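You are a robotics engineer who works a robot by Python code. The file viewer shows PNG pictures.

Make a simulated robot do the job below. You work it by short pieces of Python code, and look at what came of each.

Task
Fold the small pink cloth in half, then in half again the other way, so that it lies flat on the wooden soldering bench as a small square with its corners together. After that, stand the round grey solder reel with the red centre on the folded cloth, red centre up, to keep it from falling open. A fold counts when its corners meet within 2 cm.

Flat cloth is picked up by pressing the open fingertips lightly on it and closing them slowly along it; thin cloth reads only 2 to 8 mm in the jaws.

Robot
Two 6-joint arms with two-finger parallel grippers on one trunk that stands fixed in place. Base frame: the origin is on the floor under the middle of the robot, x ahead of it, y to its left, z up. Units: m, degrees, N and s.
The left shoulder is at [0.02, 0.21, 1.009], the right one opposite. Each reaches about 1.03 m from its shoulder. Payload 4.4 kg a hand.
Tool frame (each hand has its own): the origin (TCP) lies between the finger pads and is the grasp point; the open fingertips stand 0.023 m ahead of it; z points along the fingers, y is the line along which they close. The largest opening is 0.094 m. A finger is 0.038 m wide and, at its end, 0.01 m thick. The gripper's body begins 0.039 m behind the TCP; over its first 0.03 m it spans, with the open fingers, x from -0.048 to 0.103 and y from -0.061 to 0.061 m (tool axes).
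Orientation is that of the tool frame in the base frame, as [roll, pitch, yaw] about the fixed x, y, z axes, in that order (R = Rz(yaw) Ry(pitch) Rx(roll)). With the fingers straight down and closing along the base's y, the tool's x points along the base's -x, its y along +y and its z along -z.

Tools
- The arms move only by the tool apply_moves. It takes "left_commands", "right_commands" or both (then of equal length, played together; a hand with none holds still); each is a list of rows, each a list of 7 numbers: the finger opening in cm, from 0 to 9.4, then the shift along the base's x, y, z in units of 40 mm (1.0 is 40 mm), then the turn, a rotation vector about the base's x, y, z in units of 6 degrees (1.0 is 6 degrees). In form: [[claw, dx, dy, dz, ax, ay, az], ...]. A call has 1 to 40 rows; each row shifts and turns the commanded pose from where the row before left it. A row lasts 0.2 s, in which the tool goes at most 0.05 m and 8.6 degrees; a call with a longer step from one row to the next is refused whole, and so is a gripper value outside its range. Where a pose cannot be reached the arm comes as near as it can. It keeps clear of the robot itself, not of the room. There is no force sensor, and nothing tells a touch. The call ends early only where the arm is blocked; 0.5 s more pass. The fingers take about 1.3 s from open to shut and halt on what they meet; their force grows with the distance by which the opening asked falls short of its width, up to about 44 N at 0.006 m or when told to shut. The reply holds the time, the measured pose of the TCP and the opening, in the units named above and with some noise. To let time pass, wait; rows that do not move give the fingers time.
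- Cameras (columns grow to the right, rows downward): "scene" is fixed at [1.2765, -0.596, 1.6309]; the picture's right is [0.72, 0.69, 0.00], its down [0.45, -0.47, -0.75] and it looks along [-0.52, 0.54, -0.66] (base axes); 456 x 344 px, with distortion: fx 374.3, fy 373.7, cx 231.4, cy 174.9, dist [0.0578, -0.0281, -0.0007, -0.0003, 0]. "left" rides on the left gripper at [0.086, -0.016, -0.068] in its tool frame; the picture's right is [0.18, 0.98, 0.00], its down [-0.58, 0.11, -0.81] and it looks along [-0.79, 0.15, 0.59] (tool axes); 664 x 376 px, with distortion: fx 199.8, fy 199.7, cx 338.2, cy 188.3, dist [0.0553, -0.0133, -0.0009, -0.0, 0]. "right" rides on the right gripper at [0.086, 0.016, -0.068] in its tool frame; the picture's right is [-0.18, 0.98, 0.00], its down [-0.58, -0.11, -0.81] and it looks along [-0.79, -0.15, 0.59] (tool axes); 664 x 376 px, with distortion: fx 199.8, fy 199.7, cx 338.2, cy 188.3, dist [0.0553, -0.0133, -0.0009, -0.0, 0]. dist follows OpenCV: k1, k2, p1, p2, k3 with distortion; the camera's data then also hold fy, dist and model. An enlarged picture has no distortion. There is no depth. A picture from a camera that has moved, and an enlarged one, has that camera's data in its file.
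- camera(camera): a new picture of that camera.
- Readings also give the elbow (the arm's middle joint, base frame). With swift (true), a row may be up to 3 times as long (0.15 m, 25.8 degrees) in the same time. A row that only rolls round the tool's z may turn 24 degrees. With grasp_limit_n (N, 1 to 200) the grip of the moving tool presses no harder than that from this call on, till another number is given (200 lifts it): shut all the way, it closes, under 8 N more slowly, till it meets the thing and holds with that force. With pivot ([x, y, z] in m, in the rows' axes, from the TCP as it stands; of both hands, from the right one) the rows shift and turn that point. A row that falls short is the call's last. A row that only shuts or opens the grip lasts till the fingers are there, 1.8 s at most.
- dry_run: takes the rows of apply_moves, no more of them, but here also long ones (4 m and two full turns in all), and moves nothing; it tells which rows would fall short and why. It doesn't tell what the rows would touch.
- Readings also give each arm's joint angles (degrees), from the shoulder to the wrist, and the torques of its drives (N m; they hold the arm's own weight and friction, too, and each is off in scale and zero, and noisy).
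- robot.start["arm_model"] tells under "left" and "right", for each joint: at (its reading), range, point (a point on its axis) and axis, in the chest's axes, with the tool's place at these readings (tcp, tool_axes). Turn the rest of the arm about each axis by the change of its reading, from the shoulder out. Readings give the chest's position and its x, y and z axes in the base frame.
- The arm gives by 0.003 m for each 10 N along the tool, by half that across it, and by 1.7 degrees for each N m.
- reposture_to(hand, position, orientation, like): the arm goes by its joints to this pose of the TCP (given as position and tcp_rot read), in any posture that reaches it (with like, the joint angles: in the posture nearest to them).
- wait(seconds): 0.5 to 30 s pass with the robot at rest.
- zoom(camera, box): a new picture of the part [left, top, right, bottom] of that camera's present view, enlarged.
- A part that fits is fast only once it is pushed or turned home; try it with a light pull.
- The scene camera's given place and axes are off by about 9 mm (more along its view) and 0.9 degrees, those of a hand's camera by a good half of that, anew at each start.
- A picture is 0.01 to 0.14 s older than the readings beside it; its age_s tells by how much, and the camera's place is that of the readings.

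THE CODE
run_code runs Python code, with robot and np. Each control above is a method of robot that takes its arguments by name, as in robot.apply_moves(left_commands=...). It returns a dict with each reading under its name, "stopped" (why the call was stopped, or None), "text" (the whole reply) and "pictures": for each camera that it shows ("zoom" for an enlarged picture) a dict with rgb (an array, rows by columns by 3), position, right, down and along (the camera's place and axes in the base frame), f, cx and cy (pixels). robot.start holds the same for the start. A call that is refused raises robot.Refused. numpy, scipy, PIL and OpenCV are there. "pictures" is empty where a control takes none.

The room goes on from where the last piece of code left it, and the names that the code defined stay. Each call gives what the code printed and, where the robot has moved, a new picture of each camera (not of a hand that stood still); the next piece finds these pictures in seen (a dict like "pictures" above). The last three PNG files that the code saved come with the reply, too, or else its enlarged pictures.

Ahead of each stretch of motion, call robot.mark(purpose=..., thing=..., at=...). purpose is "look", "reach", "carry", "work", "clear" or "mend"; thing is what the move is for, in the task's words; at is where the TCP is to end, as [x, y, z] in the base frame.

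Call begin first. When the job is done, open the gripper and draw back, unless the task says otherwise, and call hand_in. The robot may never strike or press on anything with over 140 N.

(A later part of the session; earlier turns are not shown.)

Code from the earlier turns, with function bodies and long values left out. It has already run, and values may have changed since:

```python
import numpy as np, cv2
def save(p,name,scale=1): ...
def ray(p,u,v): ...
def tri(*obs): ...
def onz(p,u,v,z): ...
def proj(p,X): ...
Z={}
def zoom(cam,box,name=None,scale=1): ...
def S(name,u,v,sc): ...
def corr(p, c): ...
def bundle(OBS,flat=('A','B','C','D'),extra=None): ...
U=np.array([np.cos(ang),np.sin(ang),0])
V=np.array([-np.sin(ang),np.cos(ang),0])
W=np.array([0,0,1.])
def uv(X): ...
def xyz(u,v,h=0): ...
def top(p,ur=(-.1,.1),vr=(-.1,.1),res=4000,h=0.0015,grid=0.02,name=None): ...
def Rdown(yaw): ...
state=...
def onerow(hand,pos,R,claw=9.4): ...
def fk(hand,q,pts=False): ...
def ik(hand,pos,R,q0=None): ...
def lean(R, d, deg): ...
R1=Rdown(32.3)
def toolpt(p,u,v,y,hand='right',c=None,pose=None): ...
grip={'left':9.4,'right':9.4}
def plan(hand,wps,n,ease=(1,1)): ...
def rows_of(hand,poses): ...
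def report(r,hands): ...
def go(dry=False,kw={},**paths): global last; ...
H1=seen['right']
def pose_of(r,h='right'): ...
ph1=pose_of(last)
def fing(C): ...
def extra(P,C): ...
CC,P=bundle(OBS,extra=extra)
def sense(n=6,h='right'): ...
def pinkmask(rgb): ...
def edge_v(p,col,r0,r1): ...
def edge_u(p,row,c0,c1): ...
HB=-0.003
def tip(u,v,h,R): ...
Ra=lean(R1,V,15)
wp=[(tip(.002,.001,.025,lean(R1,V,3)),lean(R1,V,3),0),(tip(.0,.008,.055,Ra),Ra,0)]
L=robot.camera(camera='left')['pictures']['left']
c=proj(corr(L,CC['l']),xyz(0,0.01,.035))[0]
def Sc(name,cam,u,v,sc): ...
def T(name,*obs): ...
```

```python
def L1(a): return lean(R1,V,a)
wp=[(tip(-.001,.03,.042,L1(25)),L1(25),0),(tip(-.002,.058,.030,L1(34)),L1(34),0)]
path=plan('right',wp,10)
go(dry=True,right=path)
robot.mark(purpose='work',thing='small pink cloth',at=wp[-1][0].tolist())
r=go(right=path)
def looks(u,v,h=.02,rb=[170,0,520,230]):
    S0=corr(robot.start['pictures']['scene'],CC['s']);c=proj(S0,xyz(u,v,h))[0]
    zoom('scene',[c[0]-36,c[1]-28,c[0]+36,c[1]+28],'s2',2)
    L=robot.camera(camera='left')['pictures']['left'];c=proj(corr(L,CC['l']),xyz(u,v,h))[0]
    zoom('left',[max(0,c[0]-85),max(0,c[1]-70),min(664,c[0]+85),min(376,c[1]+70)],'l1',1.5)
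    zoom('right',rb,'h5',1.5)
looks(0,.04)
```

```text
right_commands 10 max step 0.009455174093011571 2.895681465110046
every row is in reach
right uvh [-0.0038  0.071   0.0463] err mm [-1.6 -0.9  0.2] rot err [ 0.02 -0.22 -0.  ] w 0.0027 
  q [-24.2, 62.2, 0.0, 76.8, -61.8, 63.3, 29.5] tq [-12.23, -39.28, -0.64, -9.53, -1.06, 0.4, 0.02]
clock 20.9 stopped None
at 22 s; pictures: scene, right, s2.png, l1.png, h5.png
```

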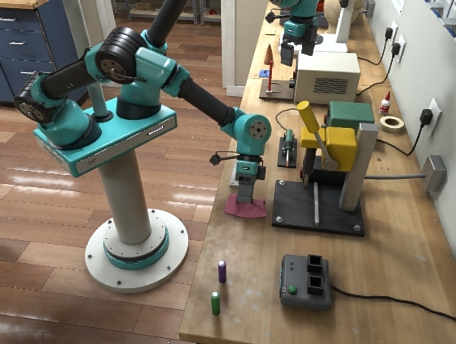

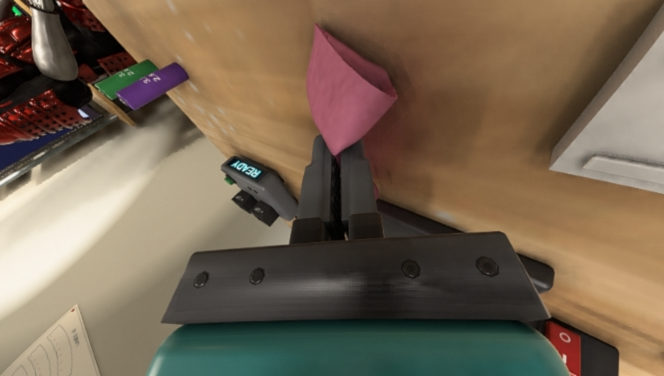

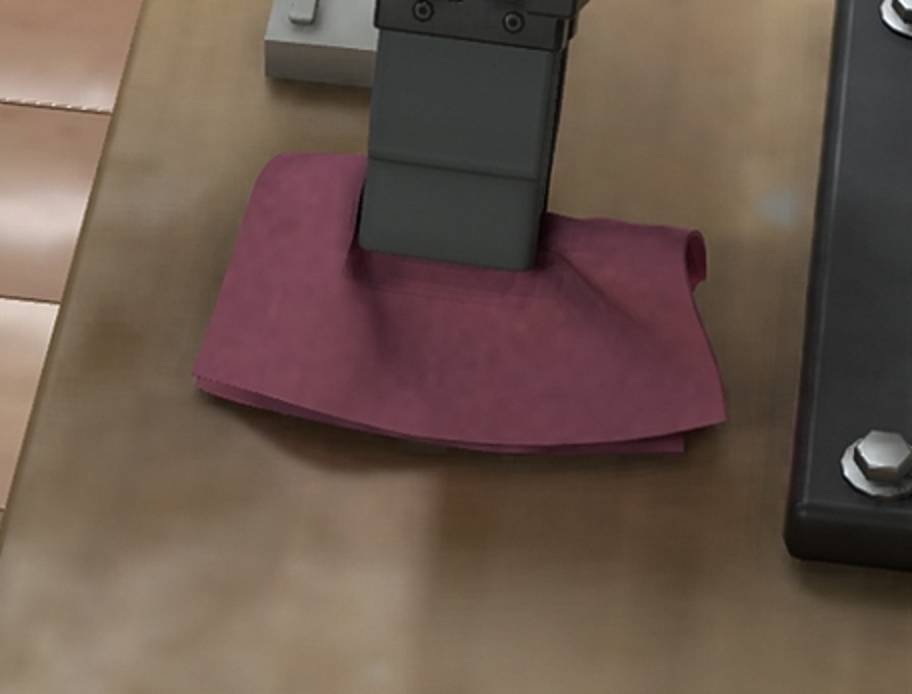

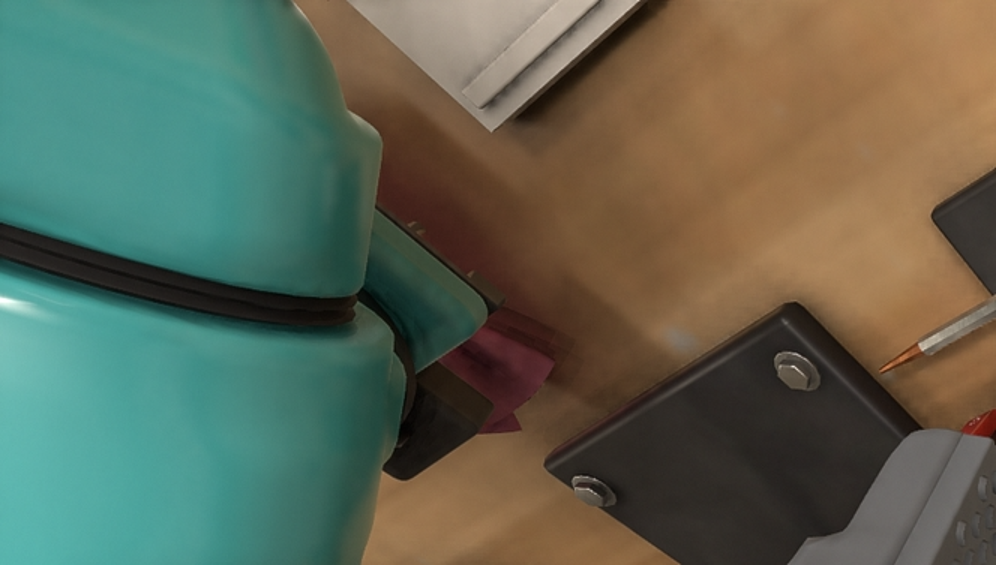

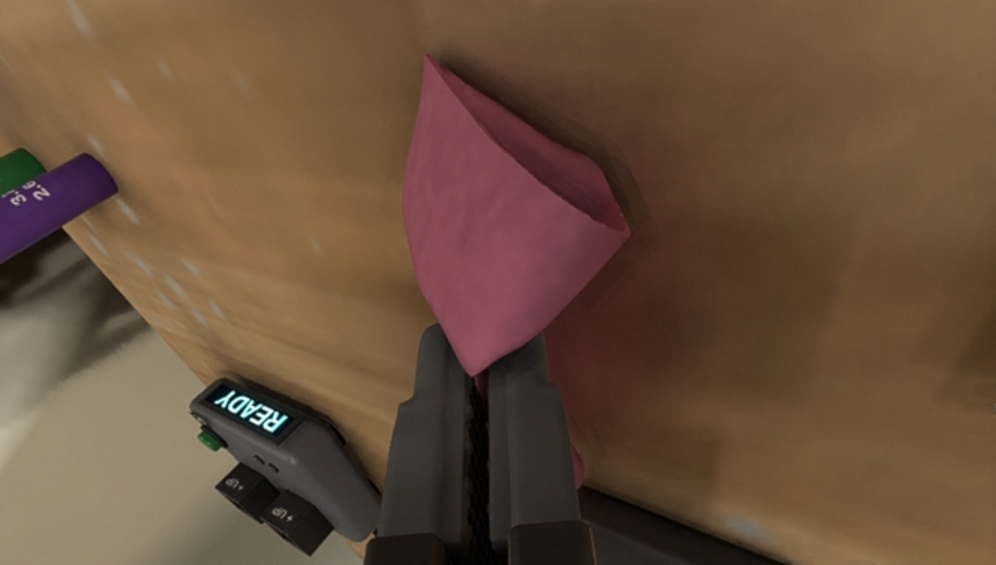

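```python
Rb=L1(42)
pe=tip(-.003,.079,.0125,Rb)
path=plan('right',[(pe,Rb,0)],6)
robot.mark(purpose='work',thing='small pink cloth',at=pe.tolist())
r=go(right=path)
looks(0,.06,.01)
```

```text
right uvh [-0.0044  0.095   0.0266] err mm [-1.5 -0.2  0. ] rot err [ 0.05 -0.08  0.1 ] w 0.0027 
  q [-25.7, 64.3, 0.0, 80.4, -70.5, 66.3, 38.8] tq [-11.1, -38.53, 0.4, -10.16, -1.19, 0.58, 0.13]
clock 23.8 stopped None
at 24 s; pictures: scene, right, s2.png, l1.png, h5.png
```

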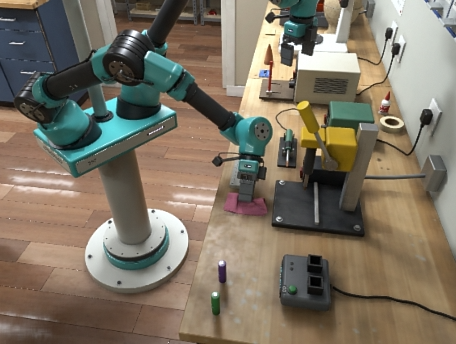

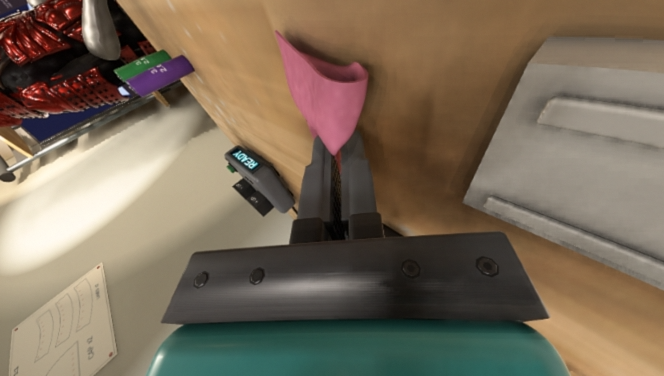

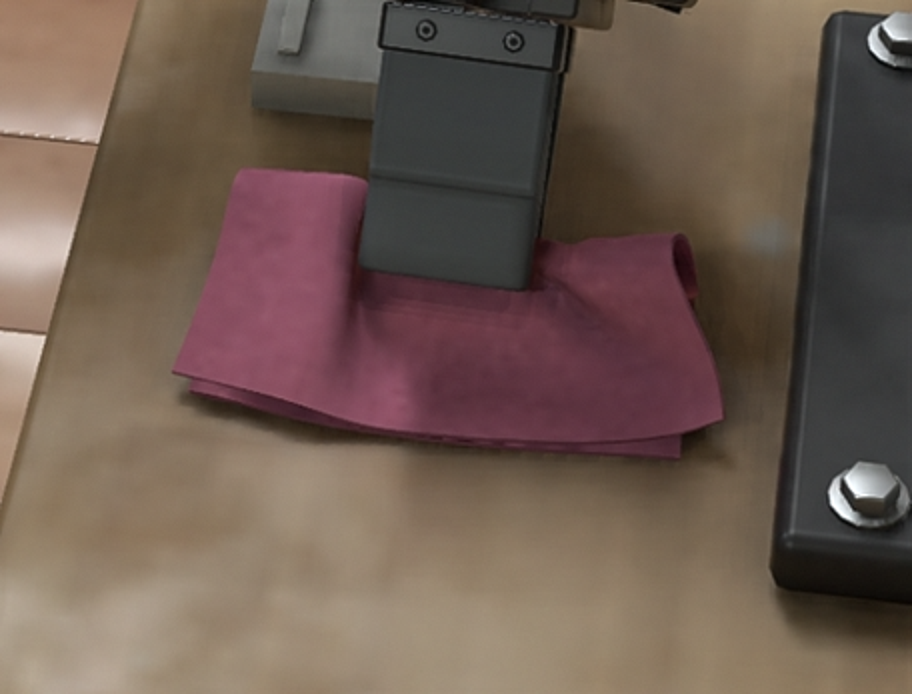

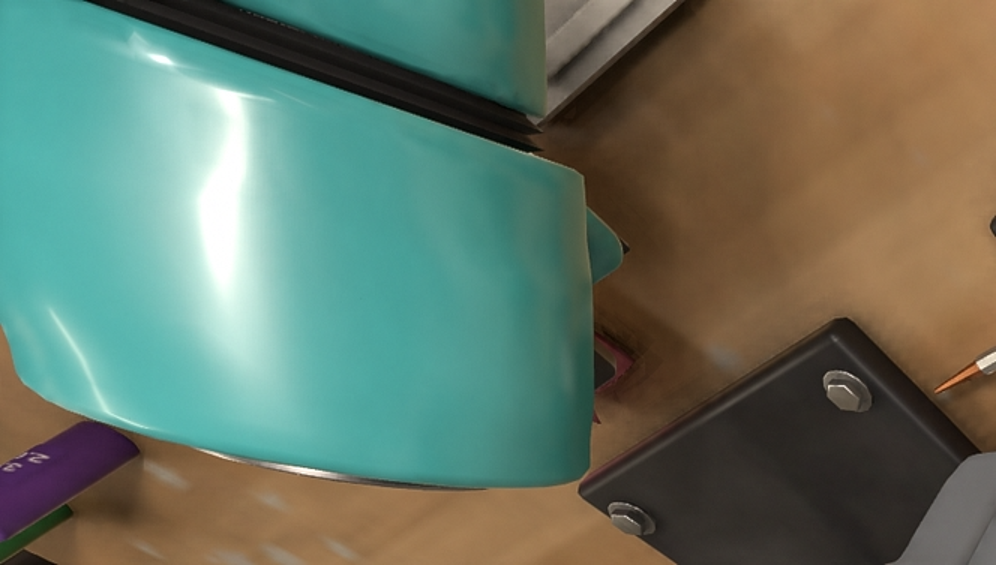

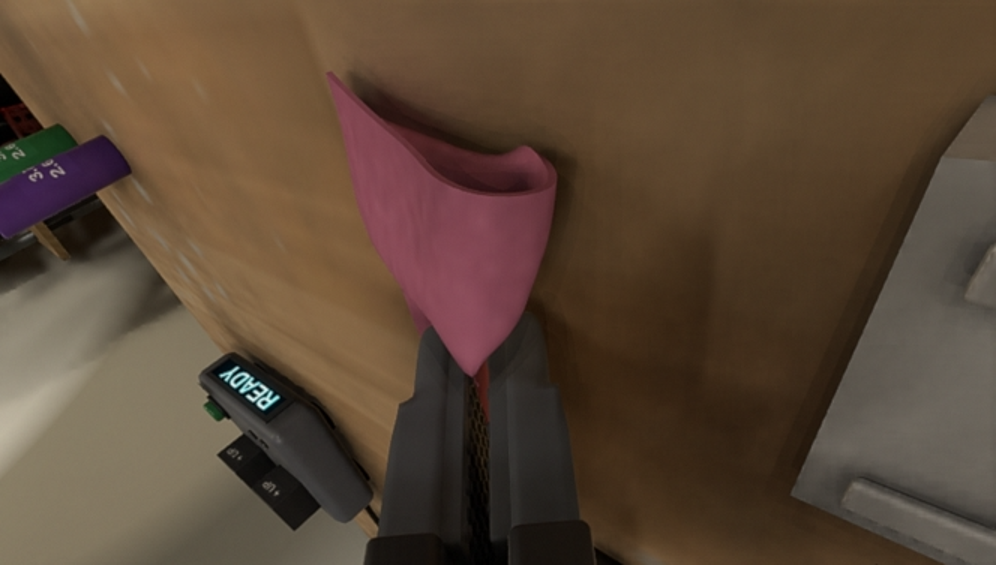

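```python
yv=Rb.apply([0,1,0])
op=[(pe-yv*(c/100/2*0.8),Rb,c) for c in (0.8,1.6,2.4)]
robot.mark(purpose='clear',thing='small pink cloth',at=tip(-.003,.112,.05,L1(33)).tolist())
st,g=state['right'],grip['right'];state['right']=op[-1][:2];grip['right']=2.4
out=plan('right',[(op[-1][0]+V*.018+W*.004,Rb,2.4),(op[-1][0]+V*.034+W*.013,Rb,2.4),(tip(-.003,.112,.05,L1(33)),L1(33),2.4)],9)
state['right'],grip['right']=st,g
go(dry=True,right=op+out)
r=go(right=op+out)
looks(0,.07,.005,rb=[150,0,450,200])
```

```text
right_commands 12 max step 0.012638109074613981 3.390219707478105
every row is in reach
right uvh [-0.0042  0.1247  0.0673] err mm [-1.2 -0.5  1. ] rot err [-0.03 -0.14 -0.  ] w 0.0237 
  q [-28.7, 61.1, 0.0, 78.0, -58.2, 65.4, 30.8] tq [-11.36, -37.15, 0.54, -10.79, -1.09, 0.54, 0.01]
clock 26.6 stopped None
at 27 s; pictures: scene, right, s2.png, l1.png, h5.png
```

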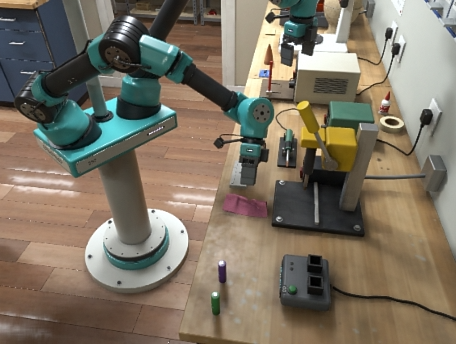

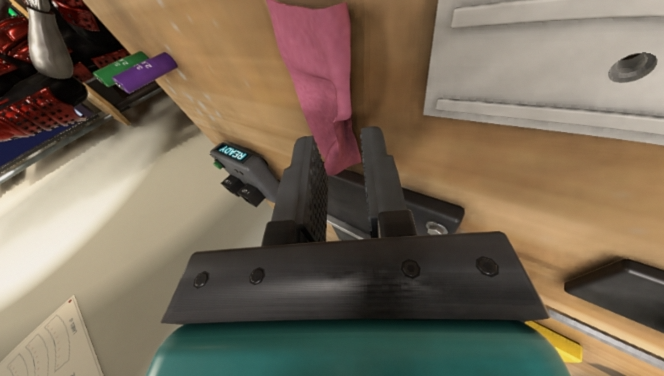

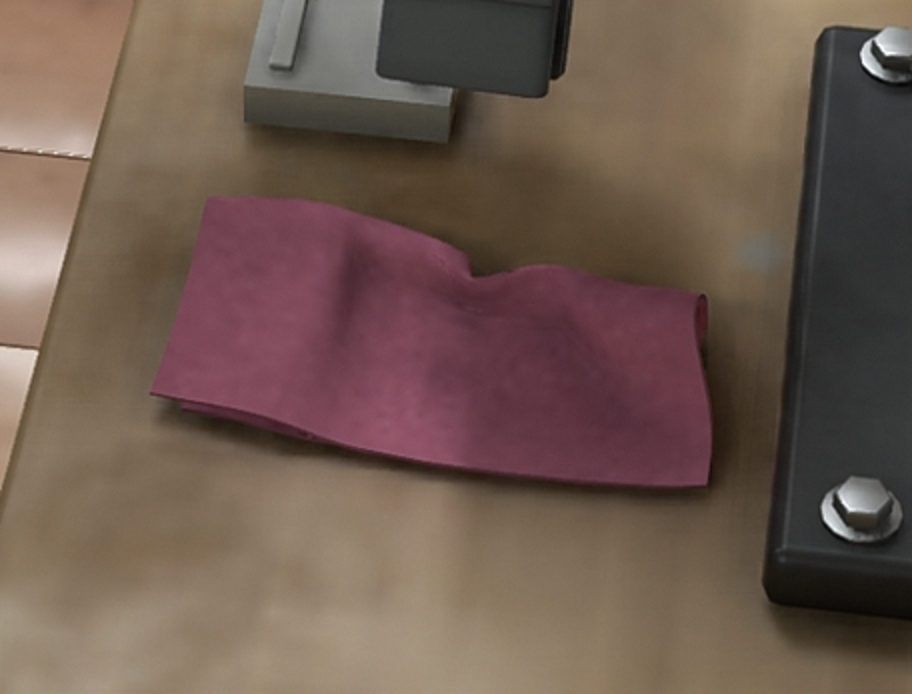

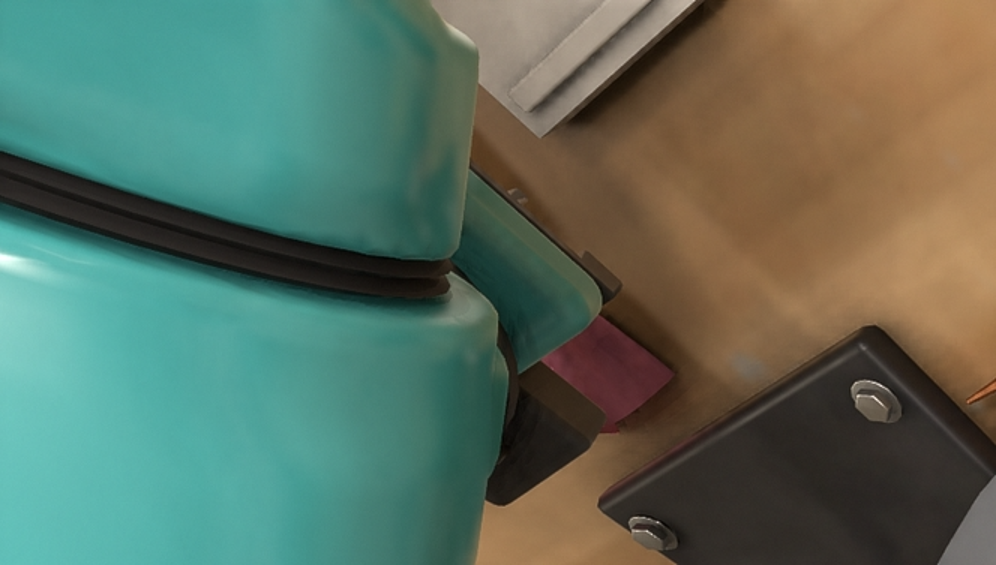

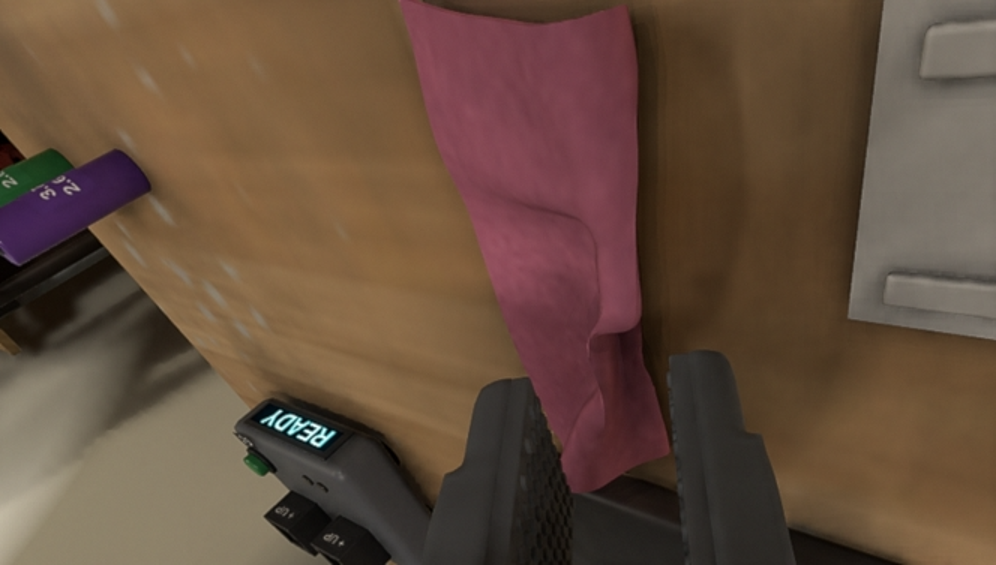

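```python
top(corr(Z['s2'],CC['s']),(-.1,.1),(0,.14),5000,h=HB+.003,grid=.01,name='top1.png')
zoom('right',[280,60,390,185],'h6',1.5)
top(corr(seen['right'],CC['r']),(-.1,.1),(0,.14),5000,h=HB+.003,grid=.01,name='top2.png')
T('D',Sc('s2','s',151,394,2),Sc('h5','r',402,0,1.5))
T('C',Sc('s2','s',708,486,2),Sc('h5','r',574,492,1.5),Sc('l1','l',618,432,1.5))
T('cr-',Sc('s2','s',208,198,2),Sc('h5','r',627,7,1.5))
T('cr+',Sc('s2','s',704,296,2),Sc('h5','r',668,453,1.5),Sc('l1','l',673,374,1.5))
T('dent',Sc('s2','s',472,275,2),Sc('h5','r',592,336,1.5))
```

```text
D [-6.6  4.3  0.6] [0.0003, 0.0003]
C [6.6 4.8 1.1] [0.0107, 0.0139, 0.0051]
cr- [-6.5 10.3  1.3] [0.0003, 0.0003]
cr+ [5.2 9.4 0.8] [0.0023, 0.0035, 0.0019]
dent [0.  8.4 1.7] [0.001, 0.001]
at 27 s; pictures: top1.png, h6.png, top2.png
```

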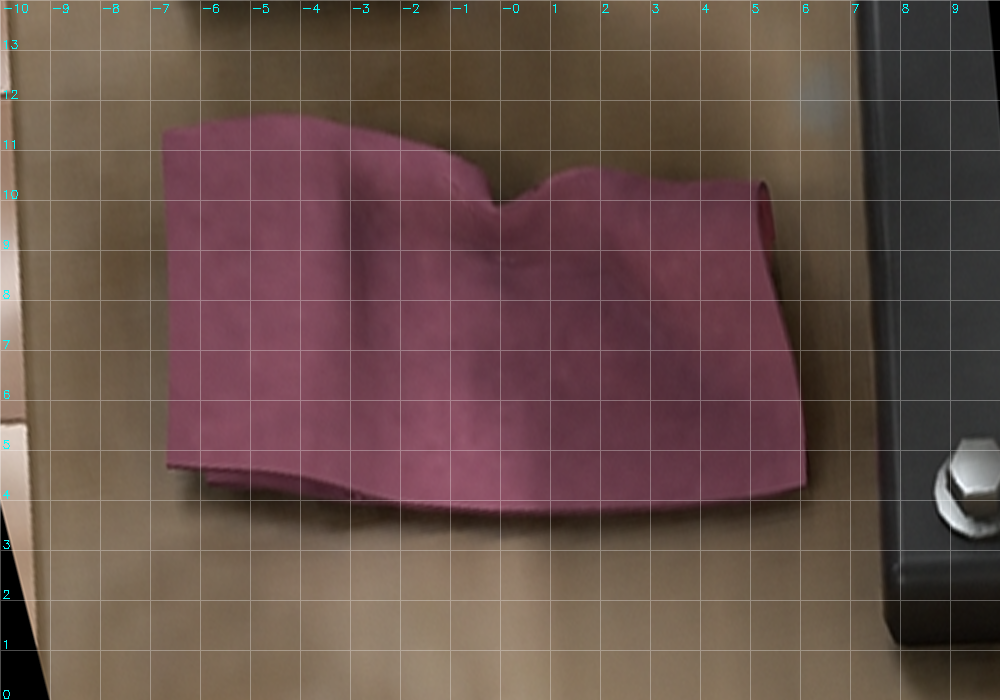

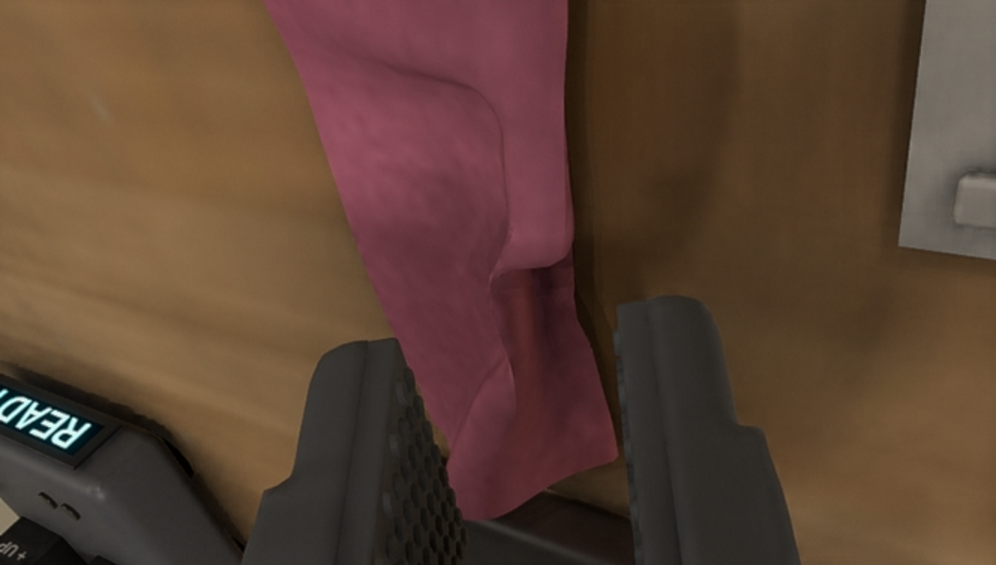

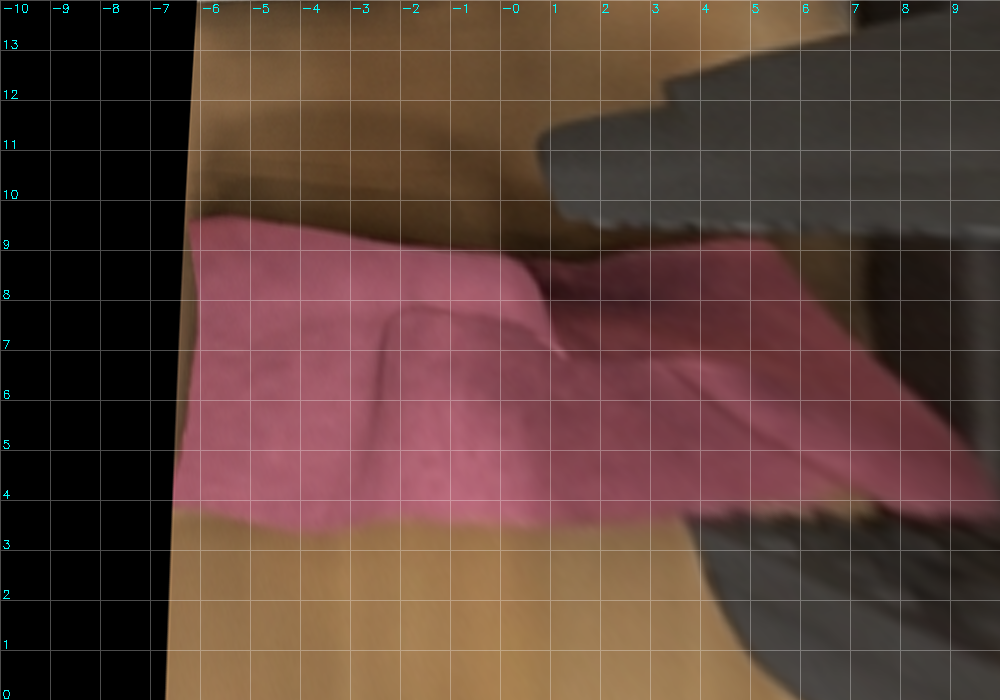

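```python
T('top+',Sc('s2','s',704,296,2),Sc('h5','r',574,492,1.5))
T('kink+',Sc('h5','r',668,453,1.5),Sc('l1','l',673,374,1.5))
T('top+ l',Sc('s2','s',704,296,2),Sc('l1','l',618,420,1.5))
S0=corr(robot.start['pictures']['scene'],CC['s']);c=proj(S0,xyz(.04,.07,.005))[0]
zoom('scene',[c[0]-18,c[1]-14,c[0]+18,c[1]+14],'s3',2)
L=robot.camera(camera='left')['pictures']['left'];c=proj(corr(L,CC['l']),xyz(.05,.07,.005))[0]
zoom('left',[c[0]-30,c[1]-22,c[0]+30,c[1]+22],'l2',1.5)
```

```text
top+ [5.4 7.2 3.1] [0.0012, 0.0012]
kink+ [5.4 9.1 0.4] [0.0018, 0.0018]
top+ l [5.5 7.5 3. ] [0.0, 0.0]
at 27 s; pictures: s3.png, l2.png
```

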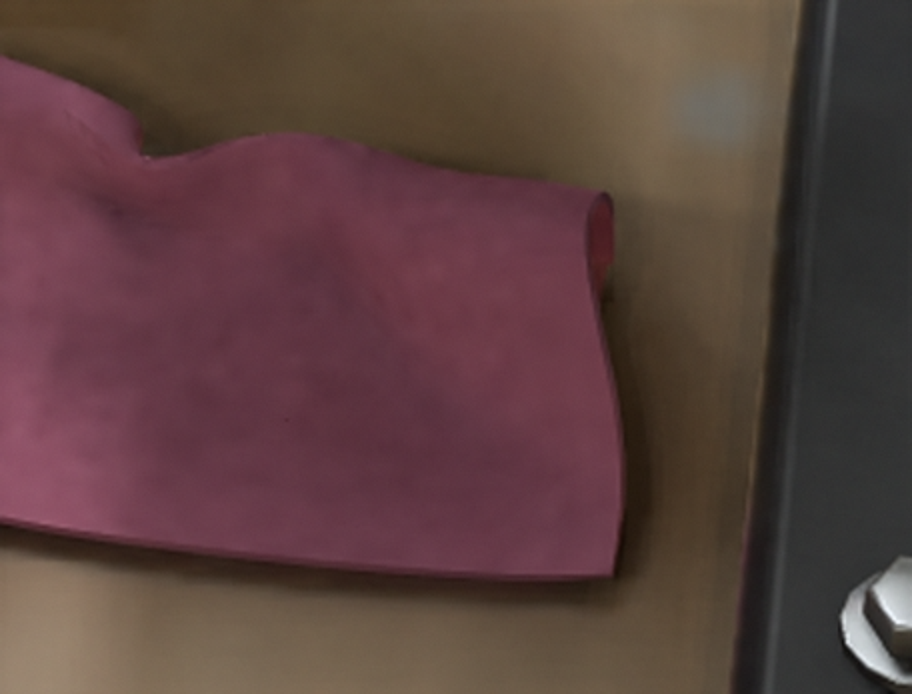

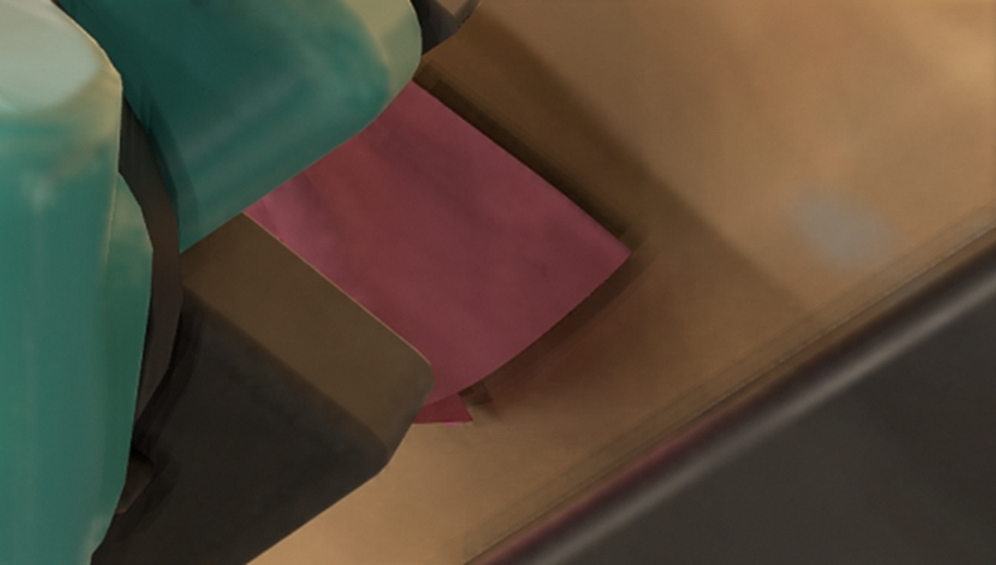

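```python
def dirv(deg): return np.cos(np.radians(deg))*U+np.sin(np.radians(deg))*V
for yaw in (-2.5,-8,-12,-16,10):
    q=np.array(last['right_joint angles']);print('yaw',yaw)
    for (u,h,a) in [(0,0,0),(.02,.055,15),(0,.042,25),(-.022,.03,34),(-.04,.014,42),(-.058,.018,42),(-.075,.027,42)]:
        R=lean(Rdown(32.3-90+yaw),-dirv(yaw),a)
        q,e=ik('right',tip(u,.075+u*np.tan(np.radians(yaw)),h,R),R,q);print('  ',u,a,q.round(0),round(e,2))
```

```text
yaw -2.5
   0 0 [-20.  65.   0.  61. -21.  63.  91.] 0.0
   0.02 15 [-21.  58.   0.  69. -22.  48.  93.] 0.0
   0 25 [-19.  52.   0.  85. -29.  28. 100.] 0.0
   -0.022 34 [-14.  48.   0. 102. -74.   8. 141.] 0.0
   -0.04 42 [  -9.   47.    0.  105. -110.    4.  172.] 21.75
   -0.058 42 [  -9.   45.    0.  108. -111.    4.  172.] 24.34
   -0.075 42 [  -8.   43.    0.  111. -111.    4.  172.] 25.61
yaw -8
   0 0 [-20.  65.   0.  61. -21.  63.  97.] 0.0
   0.02 15 [-21.  58.   0.  69. -24.  47. 100.] 0.0
   0 25 [-20.  52.   0.  87. -36.  27. 112.] 0.0
   -0.022 34 [-14.  48.   0. 103. -90.  11. 161.] 0.0
   -0.04 42 [ -11.   47.    0.  106. -104.    8.  172.] 25.7
   -0.058 42 [ -11.   45.    0.  108. -105.    8.  172.] 28.53
   -0.075 42 [ -11.   43.    0.  111. -105.    8.  172.] 30.0
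yaw -12
   0 0 [-20.  65.   0.  61. -21.  63. 101.] 0.0
   0.02 15 [-21.  58.   0.  70. -26.  47. 105.] 0.0
   0 25 [-20.  52.   0.  87. -40.  27. 120.] 0.0
   -0.022 34 [-14.  48.   0. 103. -95.  13. 169.] 0.0
   -0.04 42 [ -12.   47.    0.  106. -100.   11.  172.] 28.76
   -0.058 42 [ -12.   46.    0.  109. -100.   11.  172.] 31.77
   -0.075 42 [ -12.   43.    0.  111. -100.   11.  172.] 33.42
yaw -16
   0 0 [-20.  65.   0.  61. -21.  63. 105.] 0.0
   0.02 15 [-21.  58.   0.  70. -27.  47. 110.] 0.0
   0 25 [-20.  52.   0.  88. -45.  28. 127.] 0.0
   -0.022 34 [-15.  48.   0. 103. -93.  16. 172.] 1.7
   -0.04 42 [-14.  48.   0. 106. -96.  14. 172.] 31.95
   -0.058 42 [-14.  46.   0. 109. -96.  14. 172.] 35.17
   -0.075 42 [-14.  43.   0. 111. -95.  14. 172.] 37.0
yaw 10
   0 0 [-20.  65.   0.  61. -21.  63.  79.] 0.0
   0.02 15 [-21.  58.   0.  67. -17.  49.  77.] 0.0
   0 25 [-19.  53.   0.  80. -16.  31.  75.] 0.0
   -0.022 34 [-16.  49.   0.  90. -10.  16.  69.] 0.0
   -0.04 42 [-14.  49.   0.  92.  18.   9.  39.] 0.0
   -0.058 42 [-13.  47.   0.  94.  21.   8.  35.] 0.0
   -0.075 42 [-12.  45.   0.  96.  23.   8.  32.] 0.0
at 27 s; pictures: none, as the robot has not moved
```

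```python
R2=Rdown(32.3-90-2.5)
tg=tip(-.002,.068,.042,R2)
path=plan('right',[(tg,R2,5.2)],17)
go(dry=True,right=path)
print([round(float(uv(p+R.apply([0,0,.023]))[2]-HB),3) for p,R,c in path])
robot.mark(purpose='reach',thing='small pink cloth',at=tg.tolist())
r=go(right=path)
looks(0,.07,.005,rb=[170,0,520,230])
```

```text
right_commands 17 max step 0.004049859354441281 6.924020510506144
every row is in reach
[0.05, 0.05, 0.049, 0.048, 0.048, 0.047, 0.046, 0.046, 0.045, 0.044, 0.044, 0.043, 0.043, 0.043, 0.042, 0.042, 0.042]
right uvh [-0.0044  0.0676  0.0615] err mm [-1.8 -1.6 -0.5] rot err [0.09 0.05 0.2 ] w 0.0516 
  q [-20.5, 62.3, 0.0, 59.4, -20.4, 67.0, 90.1] tq [-12.7, -38.6, -0.32, -10.53, -0.89, 0.11, 0.04]
clock 30.3 stopped None
at 30 s; pictures: scene, right, s2.png, l1.png, h5.png
```

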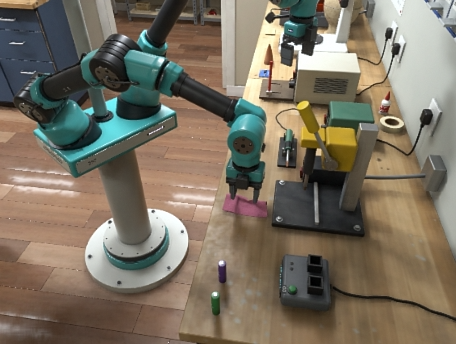

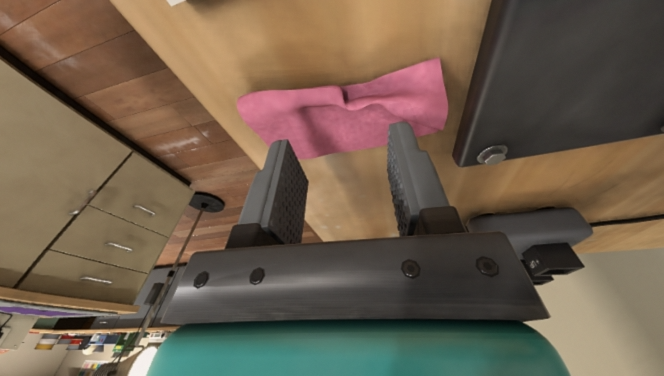

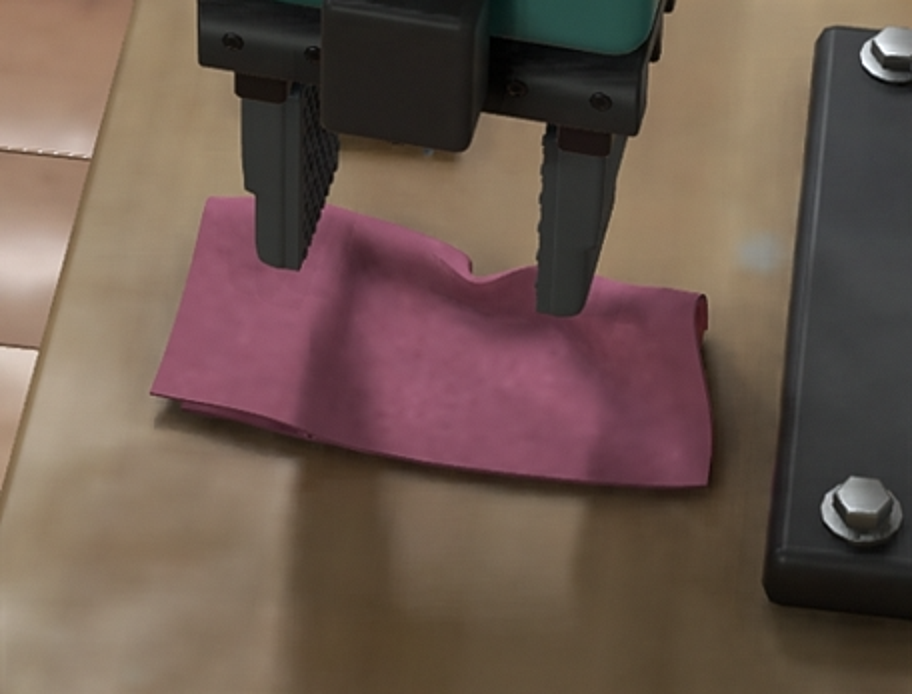

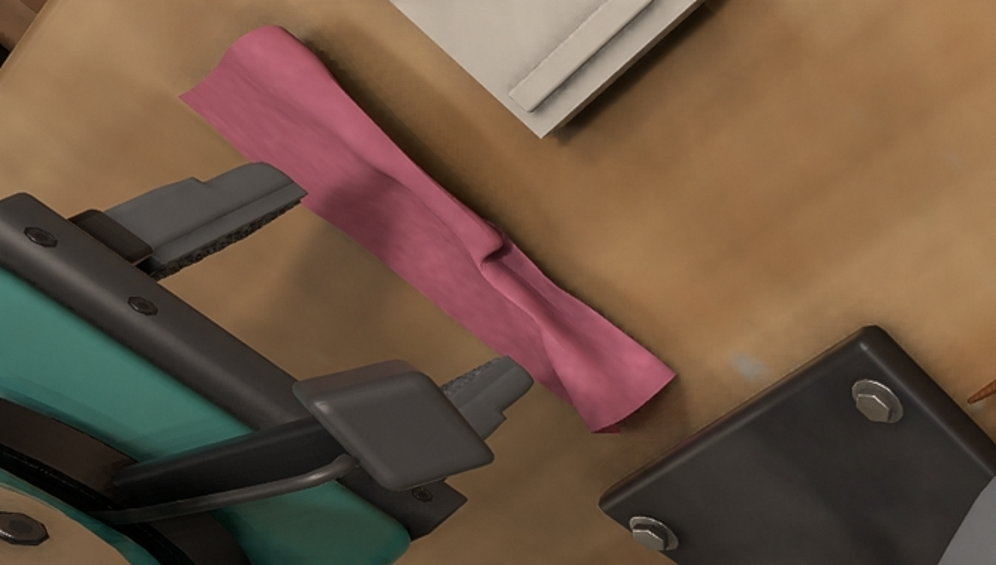

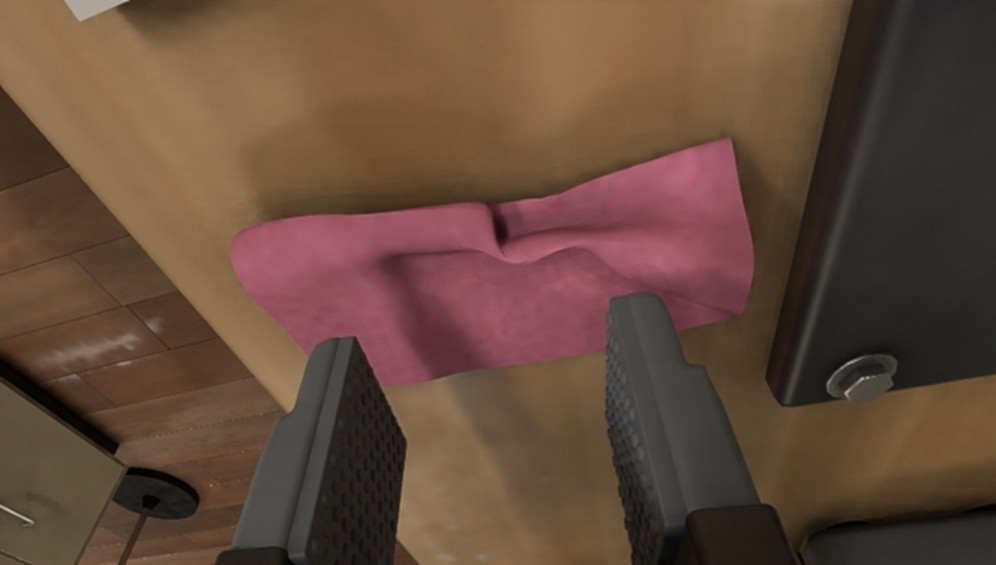

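```python
def onu(ob,u):
    o,d=ray(*ob);o2=uv(o);o2[2]-=HB;d2=np.array([d@U,d@V,d[2]]);return o2,d2
def prof(cam,name,sc,pts):
    return [onu(Sc(name,cam,a,b,sc),0) for a,b in pts]
import PIL.ImageDraw as ID
Sx=corr(Z['s2'],CC['s']);Hx=corr(Z['h5'],CC['r']);Lx=corr(Z['l1'],CC['l'])
T('dent',Sc('s2','s',472,277,2),Sc('h5','r',505,256,1.5),Sc('l1','l',482,263,1.5))
T('dent-top',Sc('s2','s',468,260,2),Sc('h5','r',488,207,1.5),Sc('l1','l',502,243,1.5))
T('crest',Sc('s2','s',535,268,2),Sc('h5','r',580,247,1.5),Sc('l1','l',535,312,1.5))
T('top+',Sc('s2','s',702,296,2),Sc('h5','r',742,310,1.5),Sc('l1','l',592,432,1.5))
T('kink+',Sc('h5','r',731,140,1.5),Sc('l1','l',674,376,1.5))
T('cr-',Sc('s2','s',208,199,2),Sc('h5','r',233,243,1.5),Sc('l1','l',240,35,1.5))
T('D',Sc('s2','s',151,394,2),Sc('l1','l',179,97,1.5))
T('C',Sc('s2','s',708,486,2),Sc('l1','l',620,432,1.5))
zoom('right',[325,45,465,150],'h6',1.5)
c=proj(corr(L,CC['l']),xyz(.03,.08,.01))[0]
zoom('left',[c[0]-40,c[1]-28,c[0]+40,c[1]+28],'l2',1.5)
```

```text
dent [0.2 8.3 1.8] [0.0011, 0.0025, 0.0015]
dent-top [0.  9.3 1.4] [0.0017, 0.0026, 0.0012]
crest [1.8 8.4 2.3] [0.0031, 0.0036, 0.0005]
top+ [5.5 6.9 3.6] [0.0006, 0.0014, 0.0017]
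kink+ [5.4 9.7 1.4] [0.0007, 0.0007]
cr- [-6.2  9.7  1.8] [0.0018, 0.0053, 0.0043]
D [-6.5  4.   0.9] [0.0001, 0.0001]
C [6.2 4.1 0.5] [0.0003, 0.0003]
at 30 s; pictures: h6.png, l2.png
```

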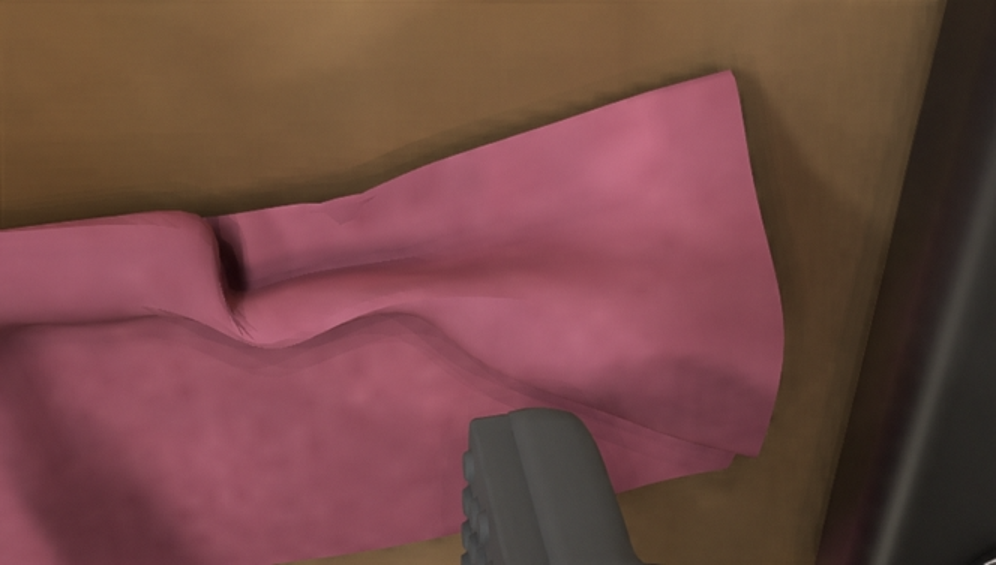

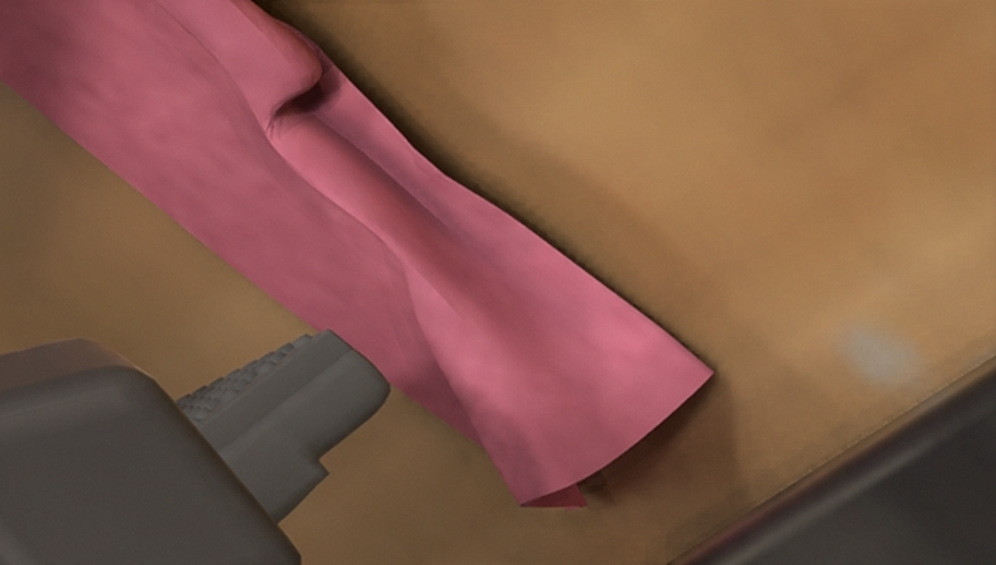

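```python
p2=tip(-.001,.075,0.0,R2)
wp=[(tip(-.001,.060,.031,R2),R2,5.2),(tip(-.001,.072,.017,R2),R2,5.2),(tip(-.001,.075,.008,R2),R2,5.2),(p2,R2,5.2)]
robot.mark(purpose='reach',thing='small pink cloth',at=p2.tolist())
r=go(right=plan('right',wp,10))
looks(0,.07,.005,rb=[170,0,520,230])
```

```text
right uvh [-0.0021  0.0746  0.0223] err mm [-0.7 -0.9  2.3] rot err [ 0.15 -0.26  0.3 ] w 0.0516 
  q [-20.1, 64.1, 0.0, 61.8, -21.2, 62.6, 91.2] tq [-10.03, -35.68, -0.49, -8.06, -0.6, 0.33, 0.01]
clock 32.6 stopped None
at 33 s; pictures: scene, right, s2.png, l1.png, h5.png
```

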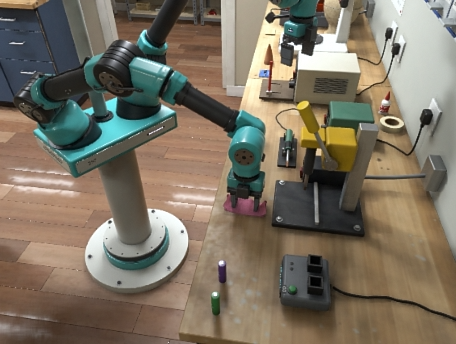

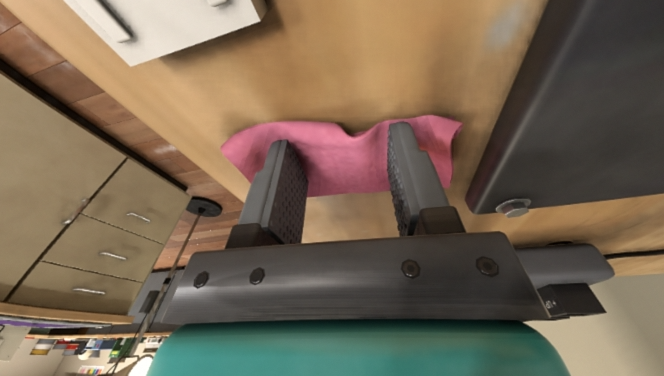

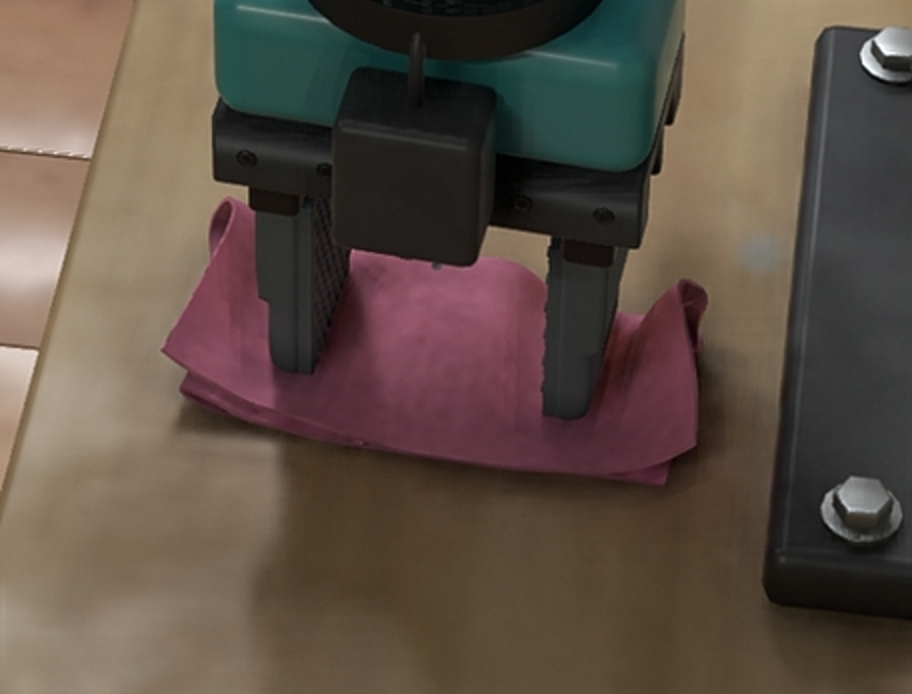

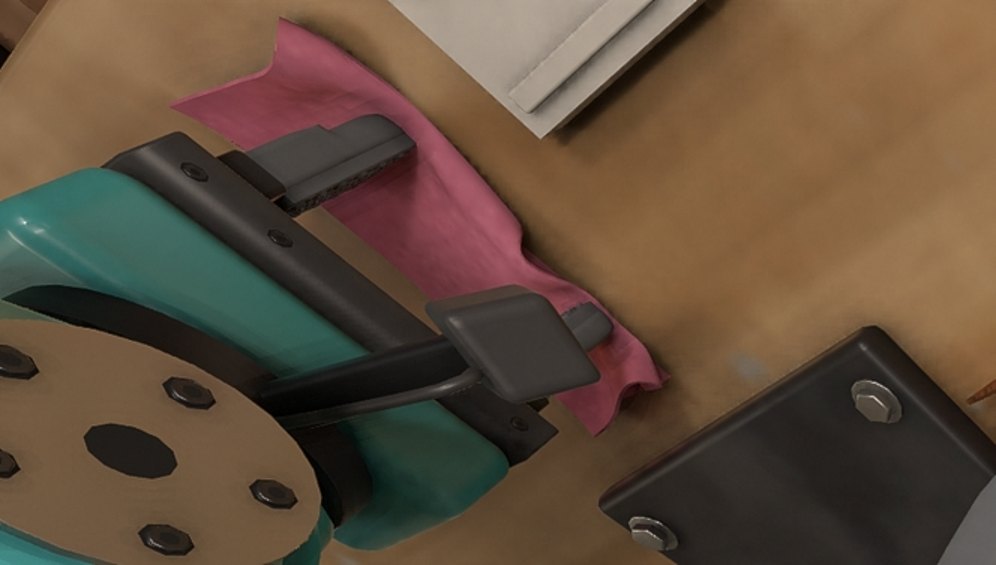

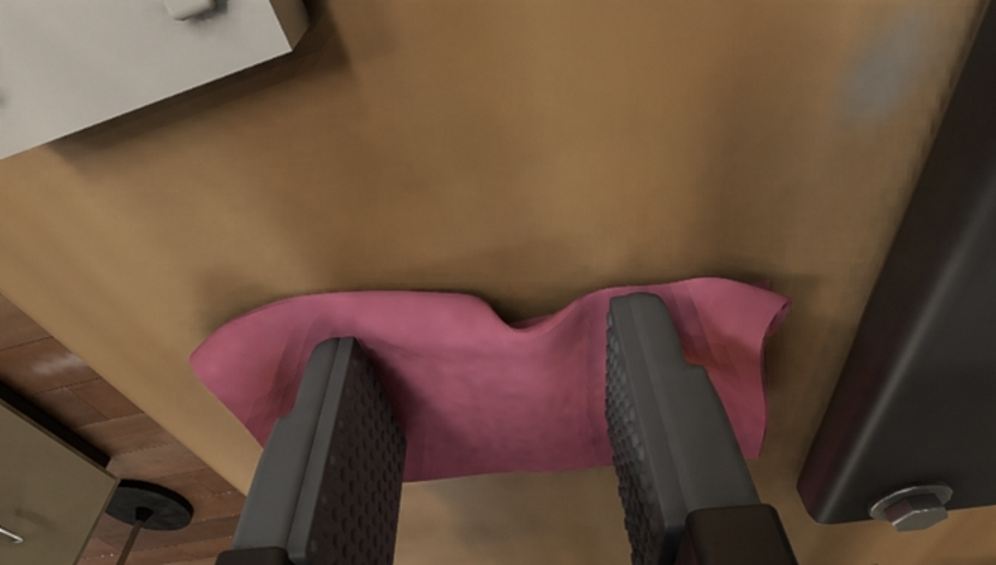

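```python
robot.mark(purpose='work',thing='small pink cloth',at=p2.tolist())
r=go(right=[(p2,R2,c) for c in np.linspace(5.2,3,7)[1:]])
looks(0,.07,.005,rb=[170,0,520,230])
```

```text
right uvh [-0.0007  0.0754  0.0222] err mm [-0.   0.5  2.2] rot err [ 0.24 -0.21 -0.  ] w 0.0282 
  q [-20.0, 64.3, 0.0, 61.4, -21.1, 62.9, 91.3] tq [-10.85, -34.58, 0.83, -8.58, -0.69, 0.18, 0.08]
clock 34.8 stopped None
at 35 s; pictures: scene, right, s2.png, l1.png, h5.png
```

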